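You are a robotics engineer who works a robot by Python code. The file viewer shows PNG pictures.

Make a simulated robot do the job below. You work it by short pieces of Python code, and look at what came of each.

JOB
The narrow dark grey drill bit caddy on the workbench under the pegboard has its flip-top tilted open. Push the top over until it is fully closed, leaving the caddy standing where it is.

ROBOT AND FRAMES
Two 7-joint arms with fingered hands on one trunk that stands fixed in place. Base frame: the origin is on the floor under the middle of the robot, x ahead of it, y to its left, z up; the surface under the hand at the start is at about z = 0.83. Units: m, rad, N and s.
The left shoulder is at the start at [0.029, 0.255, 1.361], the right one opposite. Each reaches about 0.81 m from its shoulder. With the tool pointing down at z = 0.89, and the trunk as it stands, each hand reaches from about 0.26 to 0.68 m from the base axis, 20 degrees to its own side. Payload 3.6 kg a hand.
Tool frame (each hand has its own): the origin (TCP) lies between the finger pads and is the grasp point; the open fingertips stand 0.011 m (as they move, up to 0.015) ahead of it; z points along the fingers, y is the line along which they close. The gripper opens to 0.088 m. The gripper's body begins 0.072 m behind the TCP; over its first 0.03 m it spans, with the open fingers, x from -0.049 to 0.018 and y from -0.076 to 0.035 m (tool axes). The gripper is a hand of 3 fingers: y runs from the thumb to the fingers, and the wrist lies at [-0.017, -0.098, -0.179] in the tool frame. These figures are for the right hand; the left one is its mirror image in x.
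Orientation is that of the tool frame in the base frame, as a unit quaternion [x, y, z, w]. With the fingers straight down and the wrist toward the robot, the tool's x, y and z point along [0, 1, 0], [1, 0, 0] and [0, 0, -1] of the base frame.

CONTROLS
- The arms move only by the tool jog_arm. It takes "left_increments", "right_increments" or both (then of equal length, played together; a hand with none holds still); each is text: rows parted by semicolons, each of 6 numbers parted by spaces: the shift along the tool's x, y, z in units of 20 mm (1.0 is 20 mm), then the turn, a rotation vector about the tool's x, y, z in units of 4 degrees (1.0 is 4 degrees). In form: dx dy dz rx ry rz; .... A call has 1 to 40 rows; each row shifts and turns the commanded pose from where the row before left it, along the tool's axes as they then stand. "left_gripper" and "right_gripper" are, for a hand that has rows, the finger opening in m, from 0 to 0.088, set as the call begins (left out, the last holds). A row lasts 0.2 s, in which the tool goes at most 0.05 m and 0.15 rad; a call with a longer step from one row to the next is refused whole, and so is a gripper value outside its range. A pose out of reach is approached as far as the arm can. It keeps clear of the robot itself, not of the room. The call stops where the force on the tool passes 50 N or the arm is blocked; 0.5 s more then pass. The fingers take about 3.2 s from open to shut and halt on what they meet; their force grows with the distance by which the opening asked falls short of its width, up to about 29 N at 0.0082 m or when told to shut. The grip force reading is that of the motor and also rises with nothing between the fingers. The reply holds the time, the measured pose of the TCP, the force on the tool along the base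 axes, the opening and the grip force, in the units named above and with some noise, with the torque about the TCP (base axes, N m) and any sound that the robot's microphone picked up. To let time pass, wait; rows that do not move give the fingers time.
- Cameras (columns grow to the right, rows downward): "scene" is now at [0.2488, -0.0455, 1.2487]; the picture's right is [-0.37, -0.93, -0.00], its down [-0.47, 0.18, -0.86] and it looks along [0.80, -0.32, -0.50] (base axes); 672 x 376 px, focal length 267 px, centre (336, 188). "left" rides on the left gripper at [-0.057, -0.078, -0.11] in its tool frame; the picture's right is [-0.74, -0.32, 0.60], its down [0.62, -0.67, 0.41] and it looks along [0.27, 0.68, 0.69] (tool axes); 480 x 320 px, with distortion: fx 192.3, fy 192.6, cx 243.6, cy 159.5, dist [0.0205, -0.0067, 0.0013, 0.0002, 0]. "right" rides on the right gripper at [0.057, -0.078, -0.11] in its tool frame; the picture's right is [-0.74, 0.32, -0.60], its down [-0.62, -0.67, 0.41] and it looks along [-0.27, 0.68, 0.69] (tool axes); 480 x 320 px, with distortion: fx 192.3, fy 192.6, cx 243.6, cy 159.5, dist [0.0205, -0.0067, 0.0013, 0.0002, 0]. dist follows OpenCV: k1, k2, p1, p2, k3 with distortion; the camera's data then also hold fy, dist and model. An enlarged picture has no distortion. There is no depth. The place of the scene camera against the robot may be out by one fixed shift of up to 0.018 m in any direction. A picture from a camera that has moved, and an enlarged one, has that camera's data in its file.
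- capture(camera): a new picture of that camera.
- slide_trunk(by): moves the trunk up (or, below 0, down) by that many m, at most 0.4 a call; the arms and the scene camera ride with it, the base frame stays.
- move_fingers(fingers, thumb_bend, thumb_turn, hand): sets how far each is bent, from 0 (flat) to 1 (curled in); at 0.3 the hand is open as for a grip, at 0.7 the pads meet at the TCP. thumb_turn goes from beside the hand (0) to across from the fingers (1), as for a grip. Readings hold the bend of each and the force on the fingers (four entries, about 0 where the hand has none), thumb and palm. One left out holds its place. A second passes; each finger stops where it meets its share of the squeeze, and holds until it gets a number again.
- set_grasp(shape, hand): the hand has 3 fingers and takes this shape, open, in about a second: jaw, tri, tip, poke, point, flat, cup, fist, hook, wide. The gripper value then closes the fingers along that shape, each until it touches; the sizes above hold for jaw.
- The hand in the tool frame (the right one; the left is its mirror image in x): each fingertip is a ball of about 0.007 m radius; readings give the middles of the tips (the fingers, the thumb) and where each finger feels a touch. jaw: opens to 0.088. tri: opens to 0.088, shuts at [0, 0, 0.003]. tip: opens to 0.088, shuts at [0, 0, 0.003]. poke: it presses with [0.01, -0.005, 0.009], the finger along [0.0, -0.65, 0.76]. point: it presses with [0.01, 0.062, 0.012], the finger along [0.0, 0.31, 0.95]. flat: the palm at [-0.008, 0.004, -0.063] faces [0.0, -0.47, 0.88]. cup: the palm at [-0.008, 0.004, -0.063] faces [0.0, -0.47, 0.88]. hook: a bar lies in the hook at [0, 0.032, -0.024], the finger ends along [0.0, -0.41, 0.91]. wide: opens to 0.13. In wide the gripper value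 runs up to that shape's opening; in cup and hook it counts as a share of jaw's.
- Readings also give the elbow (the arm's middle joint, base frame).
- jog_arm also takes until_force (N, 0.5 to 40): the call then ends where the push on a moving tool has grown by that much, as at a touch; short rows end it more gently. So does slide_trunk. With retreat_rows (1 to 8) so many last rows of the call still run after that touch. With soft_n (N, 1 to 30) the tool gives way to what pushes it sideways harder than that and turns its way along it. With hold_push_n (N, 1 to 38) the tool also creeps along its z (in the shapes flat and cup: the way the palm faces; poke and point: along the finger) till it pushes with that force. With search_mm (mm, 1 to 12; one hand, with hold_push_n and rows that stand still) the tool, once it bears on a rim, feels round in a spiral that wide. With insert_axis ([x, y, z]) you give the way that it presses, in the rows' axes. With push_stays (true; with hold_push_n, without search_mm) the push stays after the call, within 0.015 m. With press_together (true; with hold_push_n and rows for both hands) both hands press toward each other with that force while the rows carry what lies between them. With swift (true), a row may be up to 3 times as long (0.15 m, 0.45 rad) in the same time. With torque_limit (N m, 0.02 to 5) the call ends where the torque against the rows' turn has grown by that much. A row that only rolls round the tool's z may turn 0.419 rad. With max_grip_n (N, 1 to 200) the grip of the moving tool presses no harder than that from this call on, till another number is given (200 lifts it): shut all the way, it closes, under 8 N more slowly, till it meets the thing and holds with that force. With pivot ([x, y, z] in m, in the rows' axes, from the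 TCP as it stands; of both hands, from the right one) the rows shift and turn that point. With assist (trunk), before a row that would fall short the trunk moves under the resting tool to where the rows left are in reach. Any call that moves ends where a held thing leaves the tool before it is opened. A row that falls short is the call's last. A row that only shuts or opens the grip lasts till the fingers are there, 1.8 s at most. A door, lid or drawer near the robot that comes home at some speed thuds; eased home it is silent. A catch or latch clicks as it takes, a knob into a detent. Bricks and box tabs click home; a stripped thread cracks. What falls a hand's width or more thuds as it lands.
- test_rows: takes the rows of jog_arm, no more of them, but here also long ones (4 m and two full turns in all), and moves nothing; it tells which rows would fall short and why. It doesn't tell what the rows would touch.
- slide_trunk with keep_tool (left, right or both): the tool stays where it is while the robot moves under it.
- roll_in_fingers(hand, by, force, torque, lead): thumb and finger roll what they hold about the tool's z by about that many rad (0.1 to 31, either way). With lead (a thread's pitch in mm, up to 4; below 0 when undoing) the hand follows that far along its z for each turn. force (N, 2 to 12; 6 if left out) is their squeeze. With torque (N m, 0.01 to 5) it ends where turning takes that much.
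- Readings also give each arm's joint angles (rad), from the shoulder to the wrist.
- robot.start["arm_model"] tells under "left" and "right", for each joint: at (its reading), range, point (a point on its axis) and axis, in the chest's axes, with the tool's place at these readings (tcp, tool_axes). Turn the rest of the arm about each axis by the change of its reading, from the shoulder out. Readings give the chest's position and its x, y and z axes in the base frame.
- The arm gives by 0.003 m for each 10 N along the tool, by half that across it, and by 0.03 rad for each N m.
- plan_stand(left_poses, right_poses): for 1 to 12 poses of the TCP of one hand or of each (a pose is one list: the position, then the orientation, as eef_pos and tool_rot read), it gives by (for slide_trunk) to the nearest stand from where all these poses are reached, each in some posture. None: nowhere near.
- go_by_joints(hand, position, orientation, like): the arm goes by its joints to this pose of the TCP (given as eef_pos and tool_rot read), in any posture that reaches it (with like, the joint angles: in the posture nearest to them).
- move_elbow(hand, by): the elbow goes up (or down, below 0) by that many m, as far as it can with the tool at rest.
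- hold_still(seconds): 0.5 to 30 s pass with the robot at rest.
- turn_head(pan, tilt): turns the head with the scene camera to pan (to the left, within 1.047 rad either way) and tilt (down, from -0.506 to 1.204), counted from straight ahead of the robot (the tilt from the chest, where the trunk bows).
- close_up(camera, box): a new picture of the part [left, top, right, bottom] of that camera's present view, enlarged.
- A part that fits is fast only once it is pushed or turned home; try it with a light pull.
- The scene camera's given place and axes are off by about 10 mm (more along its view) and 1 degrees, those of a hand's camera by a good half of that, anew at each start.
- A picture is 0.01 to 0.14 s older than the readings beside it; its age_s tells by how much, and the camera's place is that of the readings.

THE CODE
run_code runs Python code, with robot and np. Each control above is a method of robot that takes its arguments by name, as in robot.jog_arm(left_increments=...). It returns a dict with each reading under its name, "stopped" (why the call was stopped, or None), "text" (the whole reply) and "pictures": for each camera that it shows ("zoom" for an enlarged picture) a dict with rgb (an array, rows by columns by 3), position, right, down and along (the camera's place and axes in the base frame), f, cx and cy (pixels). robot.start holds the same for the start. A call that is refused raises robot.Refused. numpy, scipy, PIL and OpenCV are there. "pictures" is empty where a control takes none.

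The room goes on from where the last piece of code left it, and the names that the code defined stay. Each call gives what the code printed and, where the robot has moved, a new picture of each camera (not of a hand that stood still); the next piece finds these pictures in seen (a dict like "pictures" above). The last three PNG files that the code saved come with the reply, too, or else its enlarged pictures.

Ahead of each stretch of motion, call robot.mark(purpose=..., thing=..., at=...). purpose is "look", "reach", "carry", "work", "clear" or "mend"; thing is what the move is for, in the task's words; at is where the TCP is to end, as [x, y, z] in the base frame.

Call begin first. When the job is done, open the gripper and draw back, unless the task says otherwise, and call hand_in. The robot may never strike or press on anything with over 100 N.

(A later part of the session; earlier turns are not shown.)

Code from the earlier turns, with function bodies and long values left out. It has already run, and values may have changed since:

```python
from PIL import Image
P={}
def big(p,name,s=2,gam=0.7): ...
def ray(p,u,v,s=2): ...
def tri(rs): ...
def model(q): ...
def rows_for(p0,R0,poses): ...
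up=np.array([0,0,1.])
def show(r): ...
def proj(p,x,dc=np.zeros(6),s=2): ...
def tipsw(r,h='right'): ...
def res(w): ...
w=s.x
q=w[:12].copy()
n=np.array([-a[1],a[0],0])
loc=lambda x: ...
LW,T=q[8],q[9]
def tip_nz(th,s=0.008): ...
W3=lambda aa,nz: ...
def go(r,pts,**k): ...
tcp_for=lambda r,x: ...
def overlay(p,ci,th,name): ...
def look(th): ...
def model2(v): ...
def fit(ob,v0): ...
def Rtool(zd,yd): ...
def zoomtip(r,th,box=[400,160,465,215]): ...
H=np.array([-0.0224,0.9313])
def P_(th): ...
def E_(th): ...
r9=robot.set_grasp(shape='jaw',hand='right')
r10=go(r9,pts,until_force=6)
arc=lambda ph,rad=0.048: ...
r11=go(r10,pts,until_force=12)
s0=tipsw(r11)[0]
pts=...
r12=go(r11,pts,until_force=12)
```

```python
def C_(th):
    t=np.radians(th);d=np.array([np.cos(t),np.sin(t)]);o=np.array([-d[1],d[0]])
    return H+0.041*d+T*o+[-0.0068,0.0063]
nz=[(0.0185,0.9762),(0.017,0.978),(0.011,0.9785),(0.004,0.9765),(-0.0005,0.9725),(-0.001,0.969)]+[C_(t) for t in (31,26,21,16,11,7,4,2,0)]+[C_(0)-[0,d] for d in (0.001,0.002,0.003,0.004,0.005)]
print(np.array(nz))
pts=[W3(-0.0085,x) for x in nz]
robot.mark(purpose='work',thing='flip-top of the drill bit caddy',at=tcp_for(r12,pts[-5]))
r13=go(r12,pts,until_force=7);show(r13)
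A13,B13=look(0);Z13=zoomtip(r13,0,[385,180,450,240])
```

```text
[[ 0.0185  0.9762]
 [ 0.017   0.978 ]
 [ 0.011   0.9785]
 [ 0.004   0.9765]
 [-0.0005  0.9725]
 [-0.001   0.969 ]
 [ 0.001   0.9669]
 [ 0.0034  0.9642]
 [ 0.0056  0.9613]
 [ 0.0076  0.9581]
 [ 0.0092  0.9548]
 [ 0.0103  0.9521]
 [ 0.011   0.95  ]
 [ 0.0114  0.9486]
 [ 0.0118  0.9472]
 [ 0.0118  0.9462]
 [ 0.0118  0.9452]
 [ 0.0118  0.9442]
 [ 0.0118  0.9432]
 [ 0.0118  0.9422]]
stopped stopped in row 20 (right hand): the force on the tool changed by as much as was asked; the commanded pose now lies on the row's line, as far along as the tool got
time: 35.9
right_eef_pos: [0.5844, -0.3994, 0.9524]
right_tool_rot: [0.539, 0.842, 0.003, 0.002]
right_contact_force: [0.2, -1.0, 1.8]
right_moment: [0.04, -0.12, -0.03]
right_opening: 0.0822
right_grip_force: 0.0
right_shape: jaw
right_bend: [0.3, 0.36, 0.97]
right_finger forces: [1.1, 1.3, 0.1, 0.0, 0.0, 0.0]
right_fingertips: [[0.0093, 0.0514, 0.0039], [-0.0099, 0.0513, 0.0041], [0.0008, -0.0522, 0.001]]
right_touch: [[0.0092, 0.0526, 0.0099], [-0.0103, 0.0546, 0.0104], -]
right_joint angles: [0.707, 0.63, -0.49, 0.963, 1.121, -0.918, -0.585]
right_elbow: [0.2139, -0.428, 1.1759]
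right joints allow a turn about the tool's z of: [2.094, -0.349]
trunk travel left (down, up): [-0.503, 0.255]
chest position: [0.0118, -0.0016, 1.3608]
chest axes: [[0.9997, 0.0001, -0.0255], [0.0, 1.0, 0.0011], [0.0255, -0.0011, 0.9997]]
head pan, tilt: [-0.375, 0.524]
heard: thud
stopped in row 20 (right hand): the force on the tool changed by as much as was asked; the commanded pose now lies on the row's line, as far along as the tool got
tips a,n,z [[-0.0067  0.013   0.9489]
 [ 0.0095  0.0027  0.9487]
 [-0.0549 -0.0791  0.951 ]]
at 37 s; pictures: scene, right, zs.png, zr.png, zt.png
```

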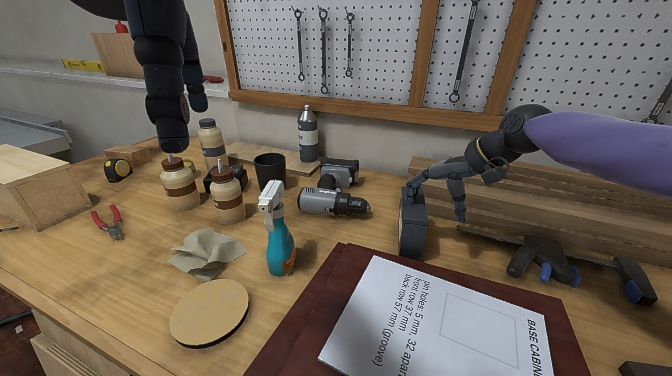

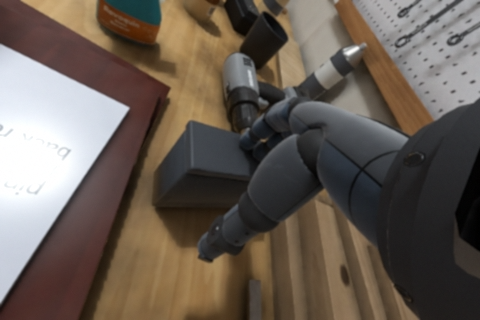

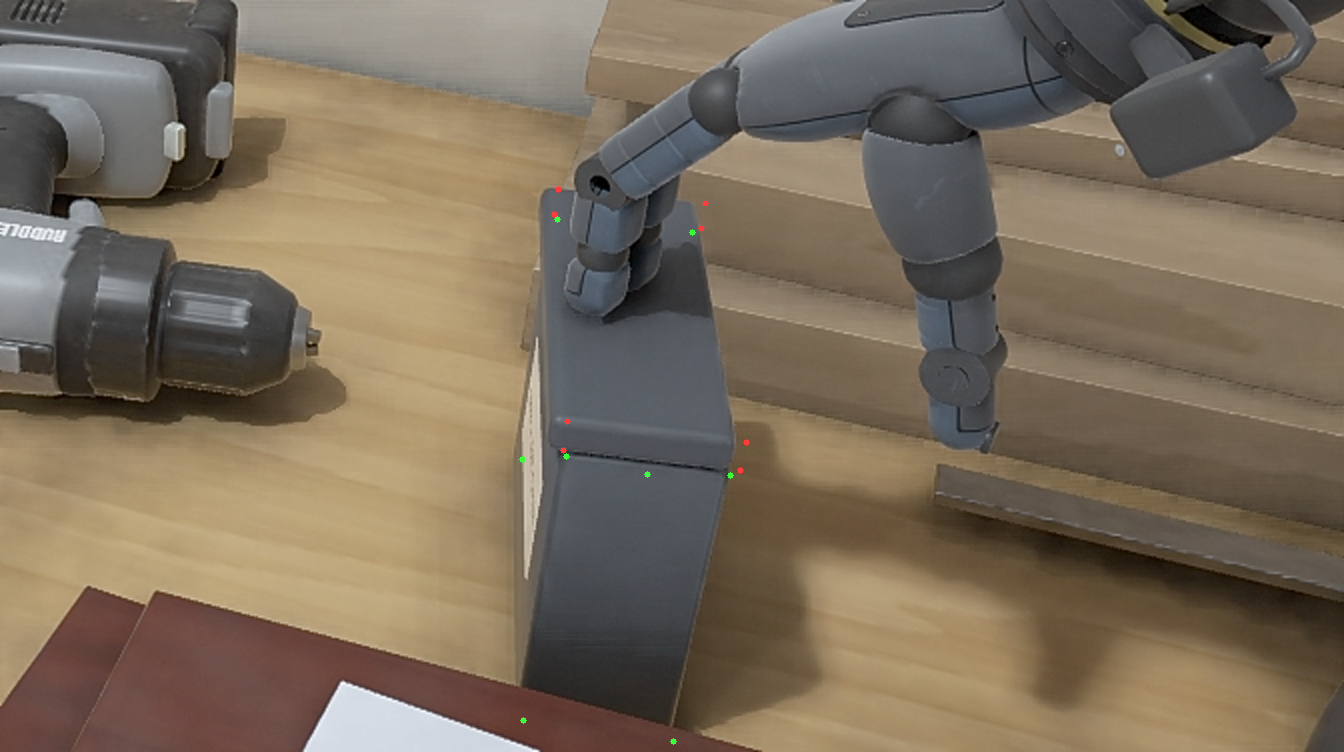

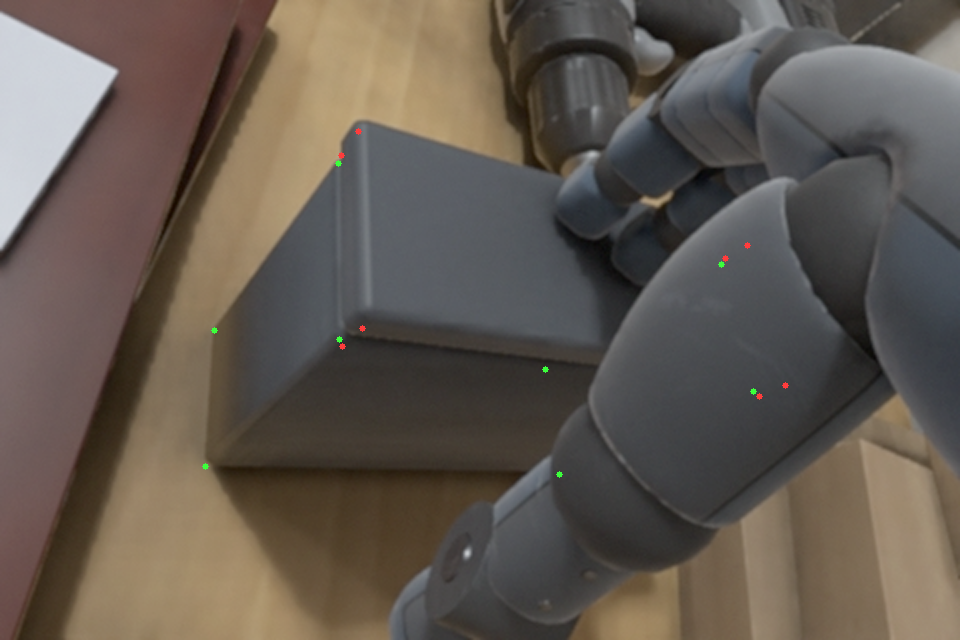

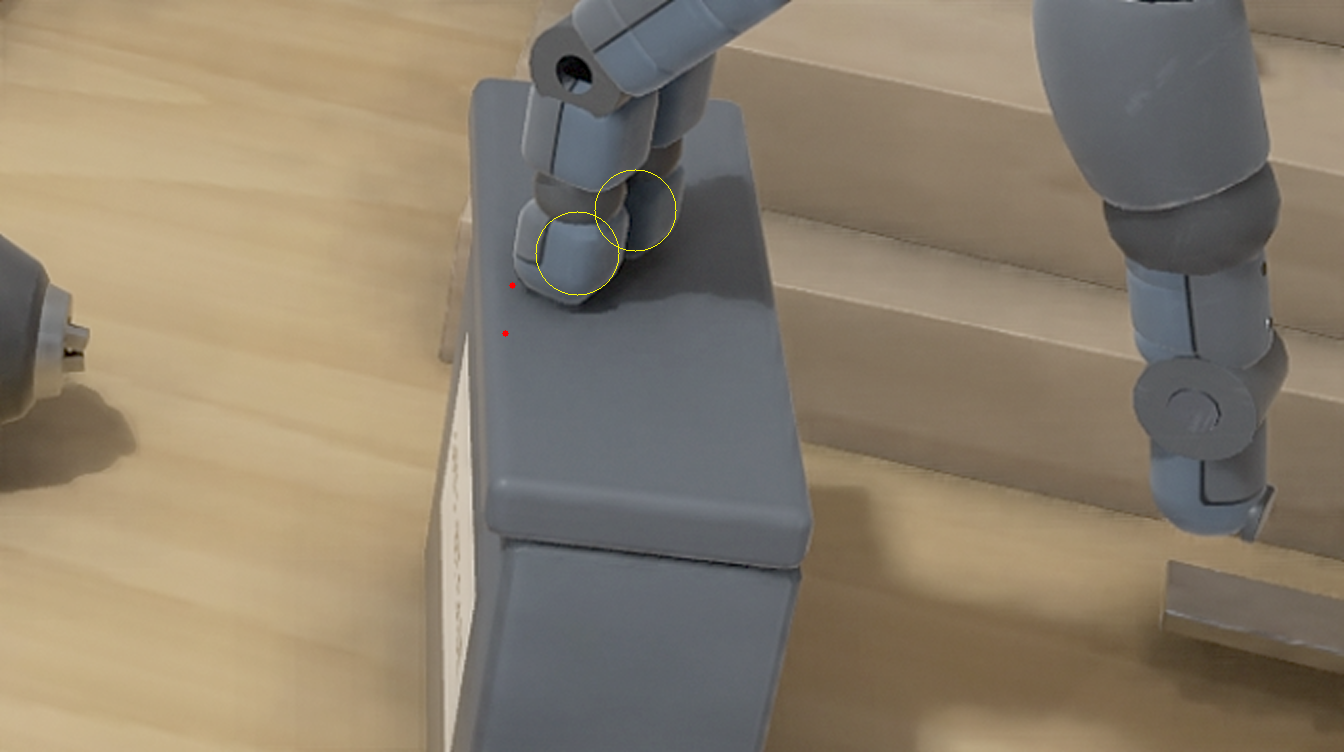

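```python
ims=[robot.close_up(camera='scene',box=[397,210,433,235])['pictures']['zoom'] for _ in range(4)]
Z=dict(ims[0]);Z['rgb']=np.mean([i['rgb'] for i in ims],0);print(Z['f'])
big(Z,'zs.png',2,0.55)
u=proj(Z,(model(q)['topNL']+model(q)['topNR'])/2,w[12:18],1).astype(int)
cr=Z['rgb'][u[1]-50:u[1]+35,u[0]-100:u[0]+85];cr=np.clip(cr*2.6,0,255).astype(np.uint8)
Image.fromarray(cr).resize((cr.shape[1]*7,cr.shape[0]*7),Image.BICUBIC).save('zt.png')
Zr=robot.close_up(camera='right',box=[165,115,225,180])['pictures']['zoom'];big(Zr,'zr.png',2,0.55)
Zl=robot.close_up(camera='left',box=[425,10,480,85])['pictures']['zoom'];big(Zl,'zl.png',2,0.55)
```

```text
4016.0
at 40 s; pictures: zt.png, zr.png, zl.png
```

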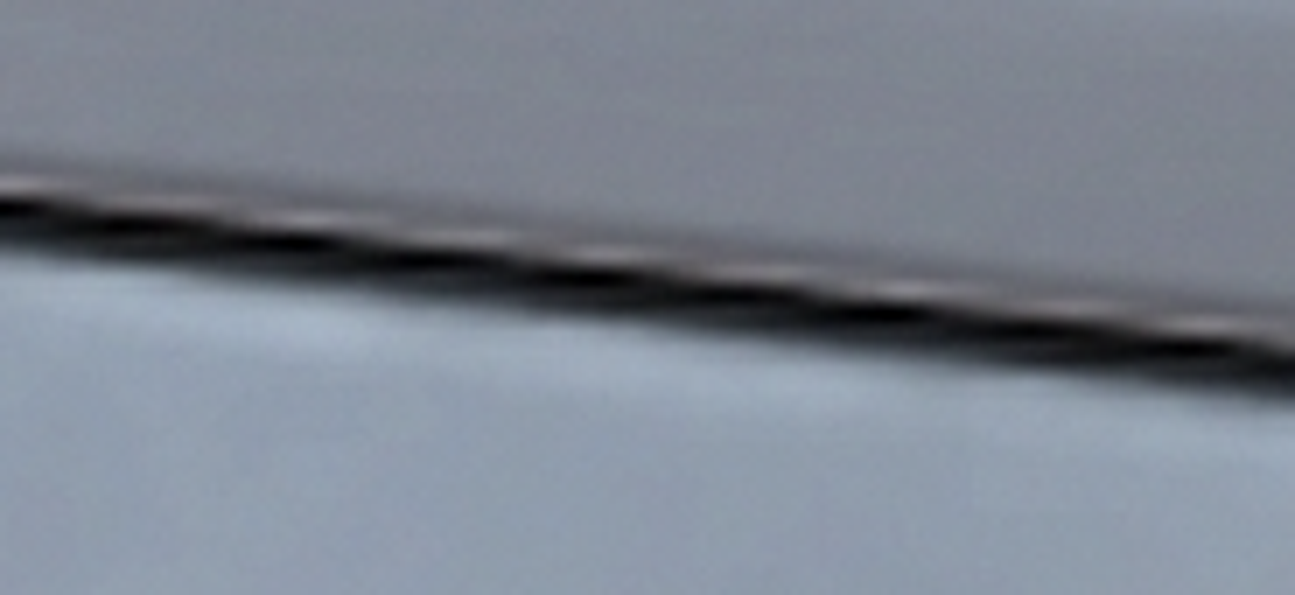

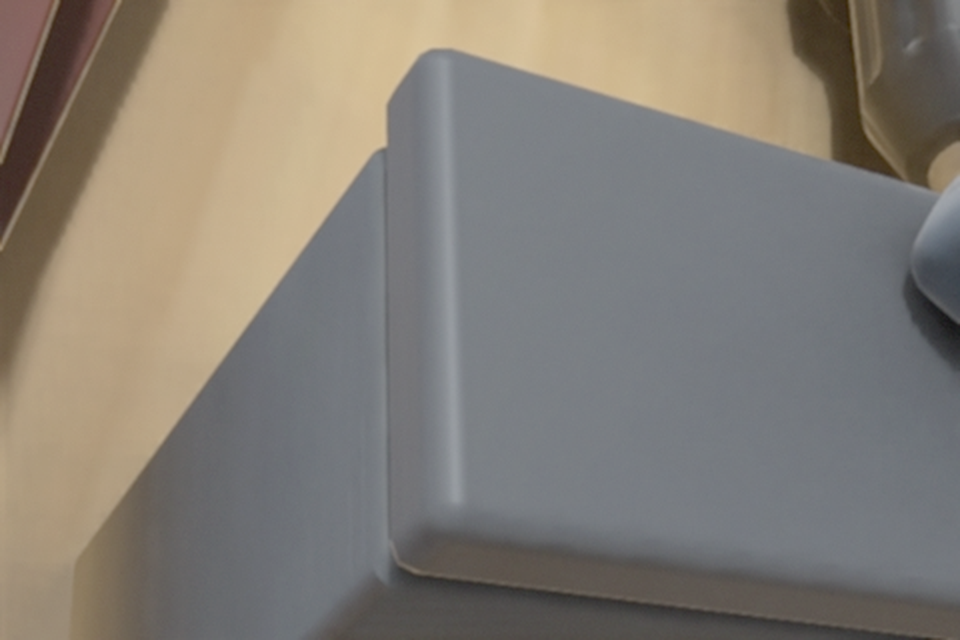

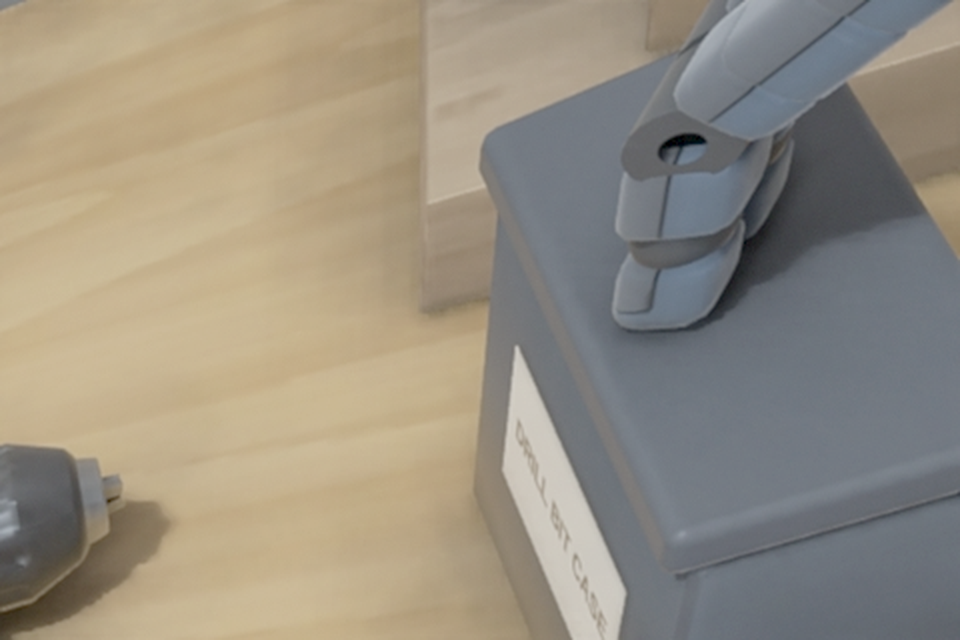

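```python
s0=tipsw(r13)[0];m=s0+up*0.07;e=s0+np.array([-0.09,-0.05,0.13])
pts=[(1-t)**2*s0+2*t*(1-t)*m+t*t*e for t in (0.05,0.17,0.35,0.56,0.76,0.92,1)]
robot.mark(purpose='clear',thing='drill bit caddy',at=tcp_for(r13,pts[-1]))
r14=go(r13,pts);show(r14)
A14=robot.close_up(camera='scene',box=[385,160,455,265])['pictures']['zoom'];overlay(A14,0,0,'zs.png')
Z=robot.close_up(camera='scene',box=[397,210,433,235])['pictures']['zoom'];big(Z,'zt.png',2,0.55)
S=robot.capture(camera='scene')['pictures']['scene']
Image.fromarray(np.vstack([P['scene']['rgb'],S['rgb']])).resize((1008,1128)).save('cmp.png')
```

```text
stopped None
time: 42.1
right_eef_pos: [0.4932, -0.4497, 1.0806]
right_tool_rot: [0.539, 0.842, 0.002, 0.002]
right_contact_force: [-0.1, 0.9, -0.6]
right_moment: [-0.03, -0.03, -0.03]
right_opening: 0.0822
right_grip_force: 0.1
right_shape: jaw
right_bend: [0.3, 0.36, 0.97]
right_finger forces: [0.0, 0.1, 0.1, 0.0, 0.0, 0.0]
right_fingertips: [[0.0101, 0.051, 0.0035], [-0.0097, 0.0505, 0.0036], [0.0008, -0.0522, 0.001]]
right_joint angles: [0.449, 1.051, -0.286, 1.581, 1.279, -1.124, -0.305]
right_elbow: [0.126, -0.5226, 1.2211]
right joints allow a turn about the tool's z of: [3.316, -1.745]
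trunk travel left (down, up): [-0.503, 0.255]
chest position: [0.0116, -0.0022, 1.3608]
chest axes: [[0.9997, 0.0002, -0.0254], [-0.0001, 1.0, 0.0015], [0.0254, -0.0015, 0.9997]]
head pan, tilt: [-0.375, 0.524]
tips a,n,z [[-0.0568 -0.0787  1.0774]
 [-0.0403 -0.0897  1.0773]
 [-0.1041 -0.1709  1.0793]]
at 43 s; pictures: scene, right, zs.png, zt.png, cmp.png
```

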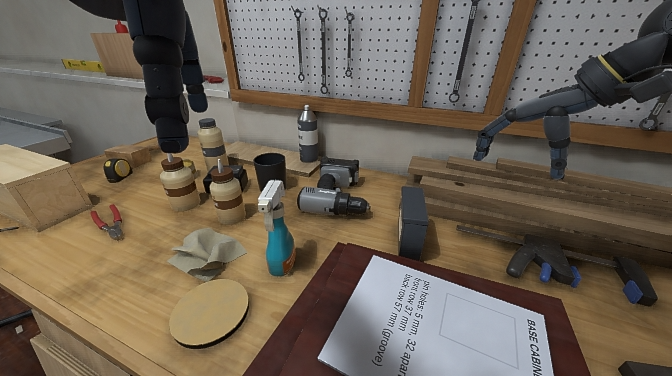

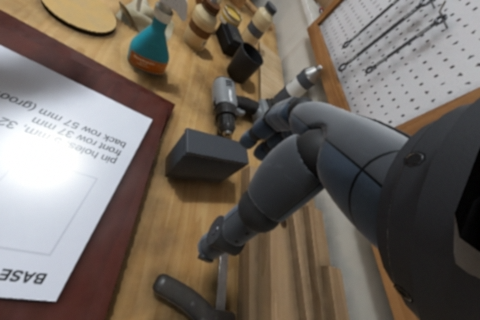

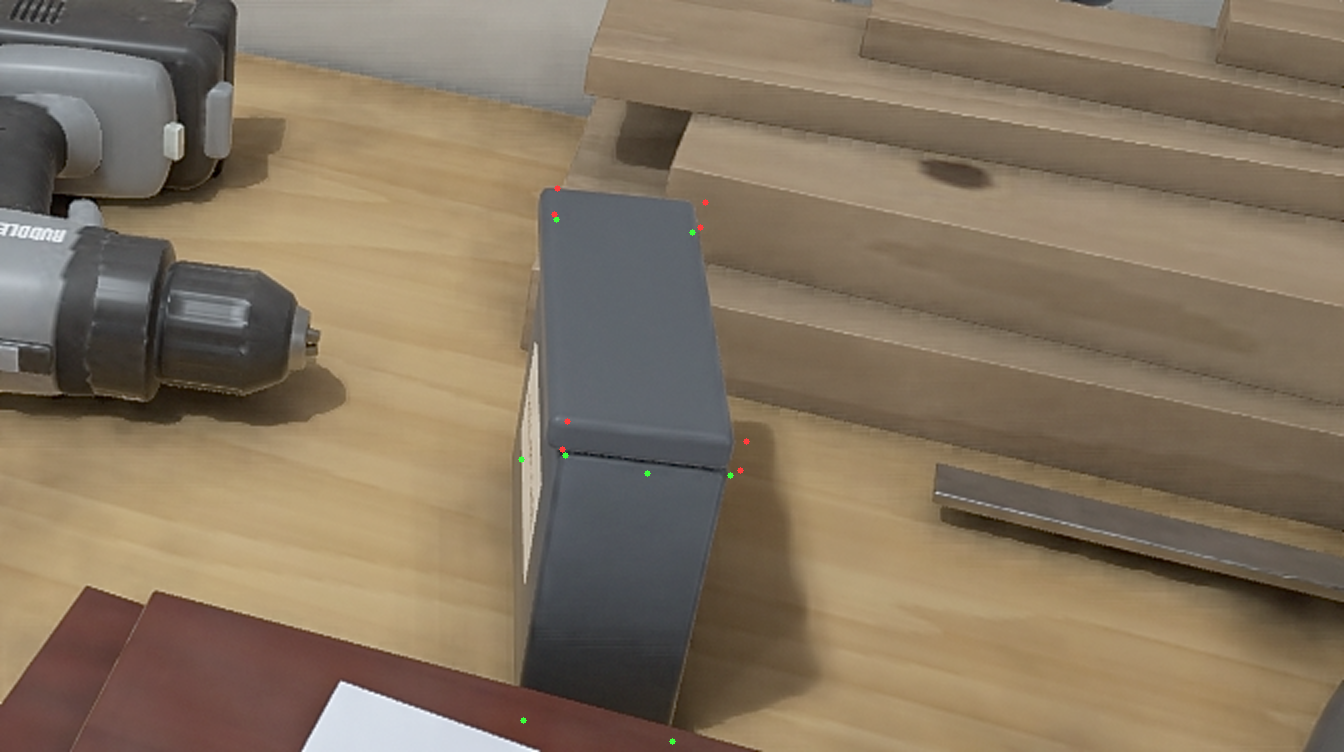

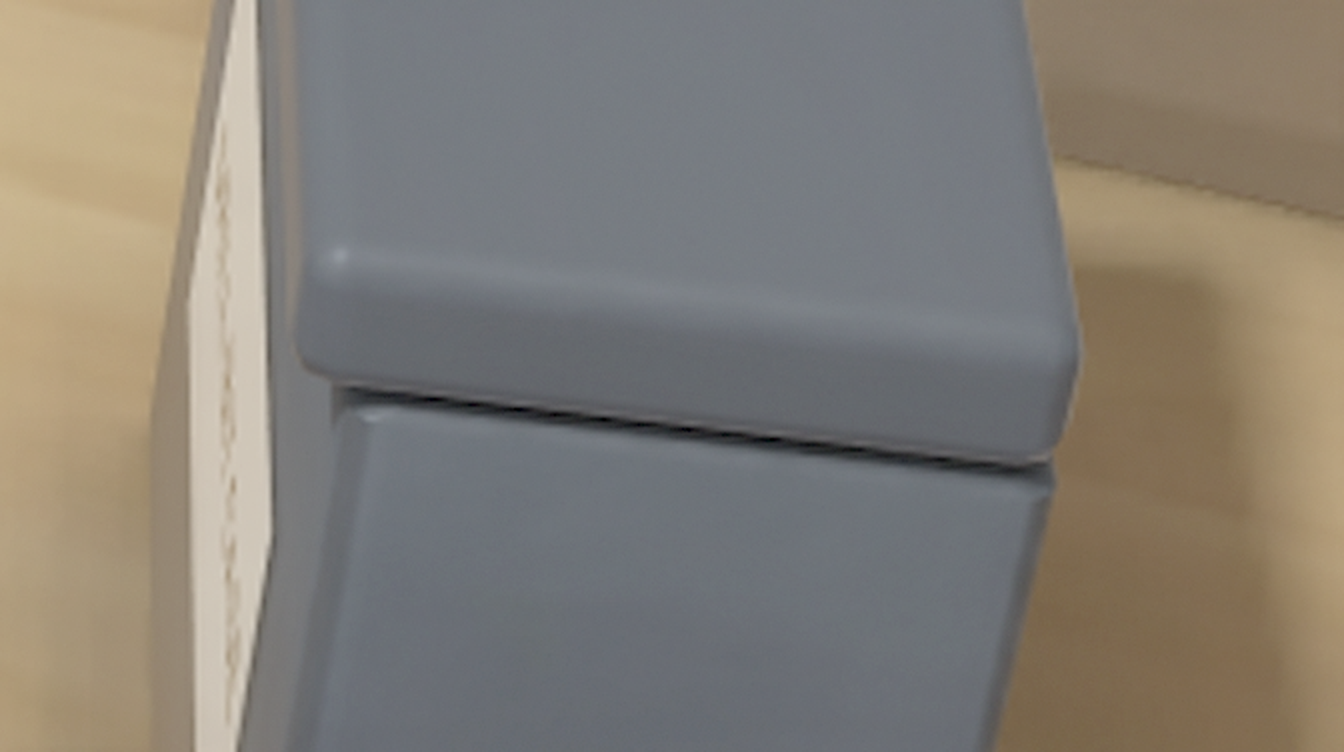

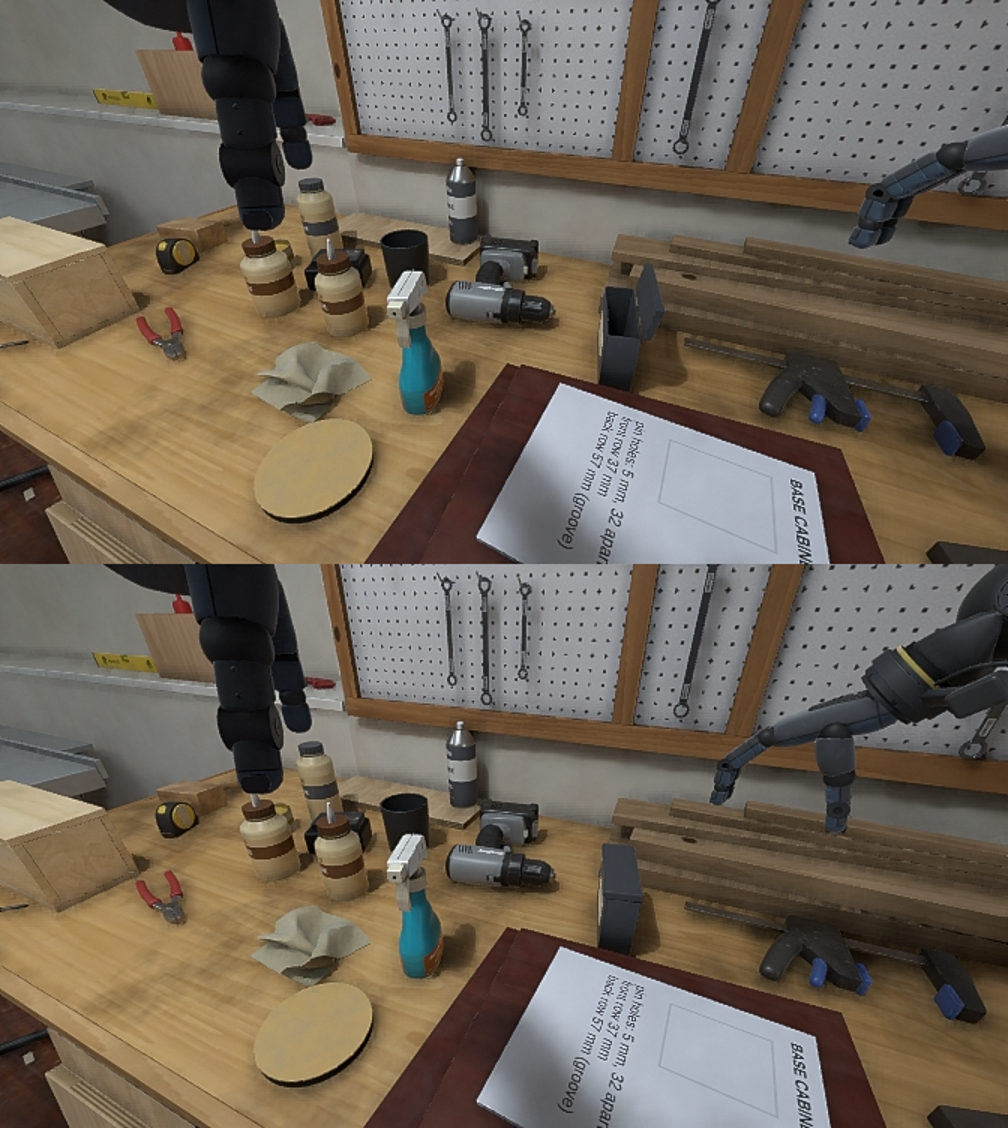

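Request:
hand_in()

```text
Handed in.
```

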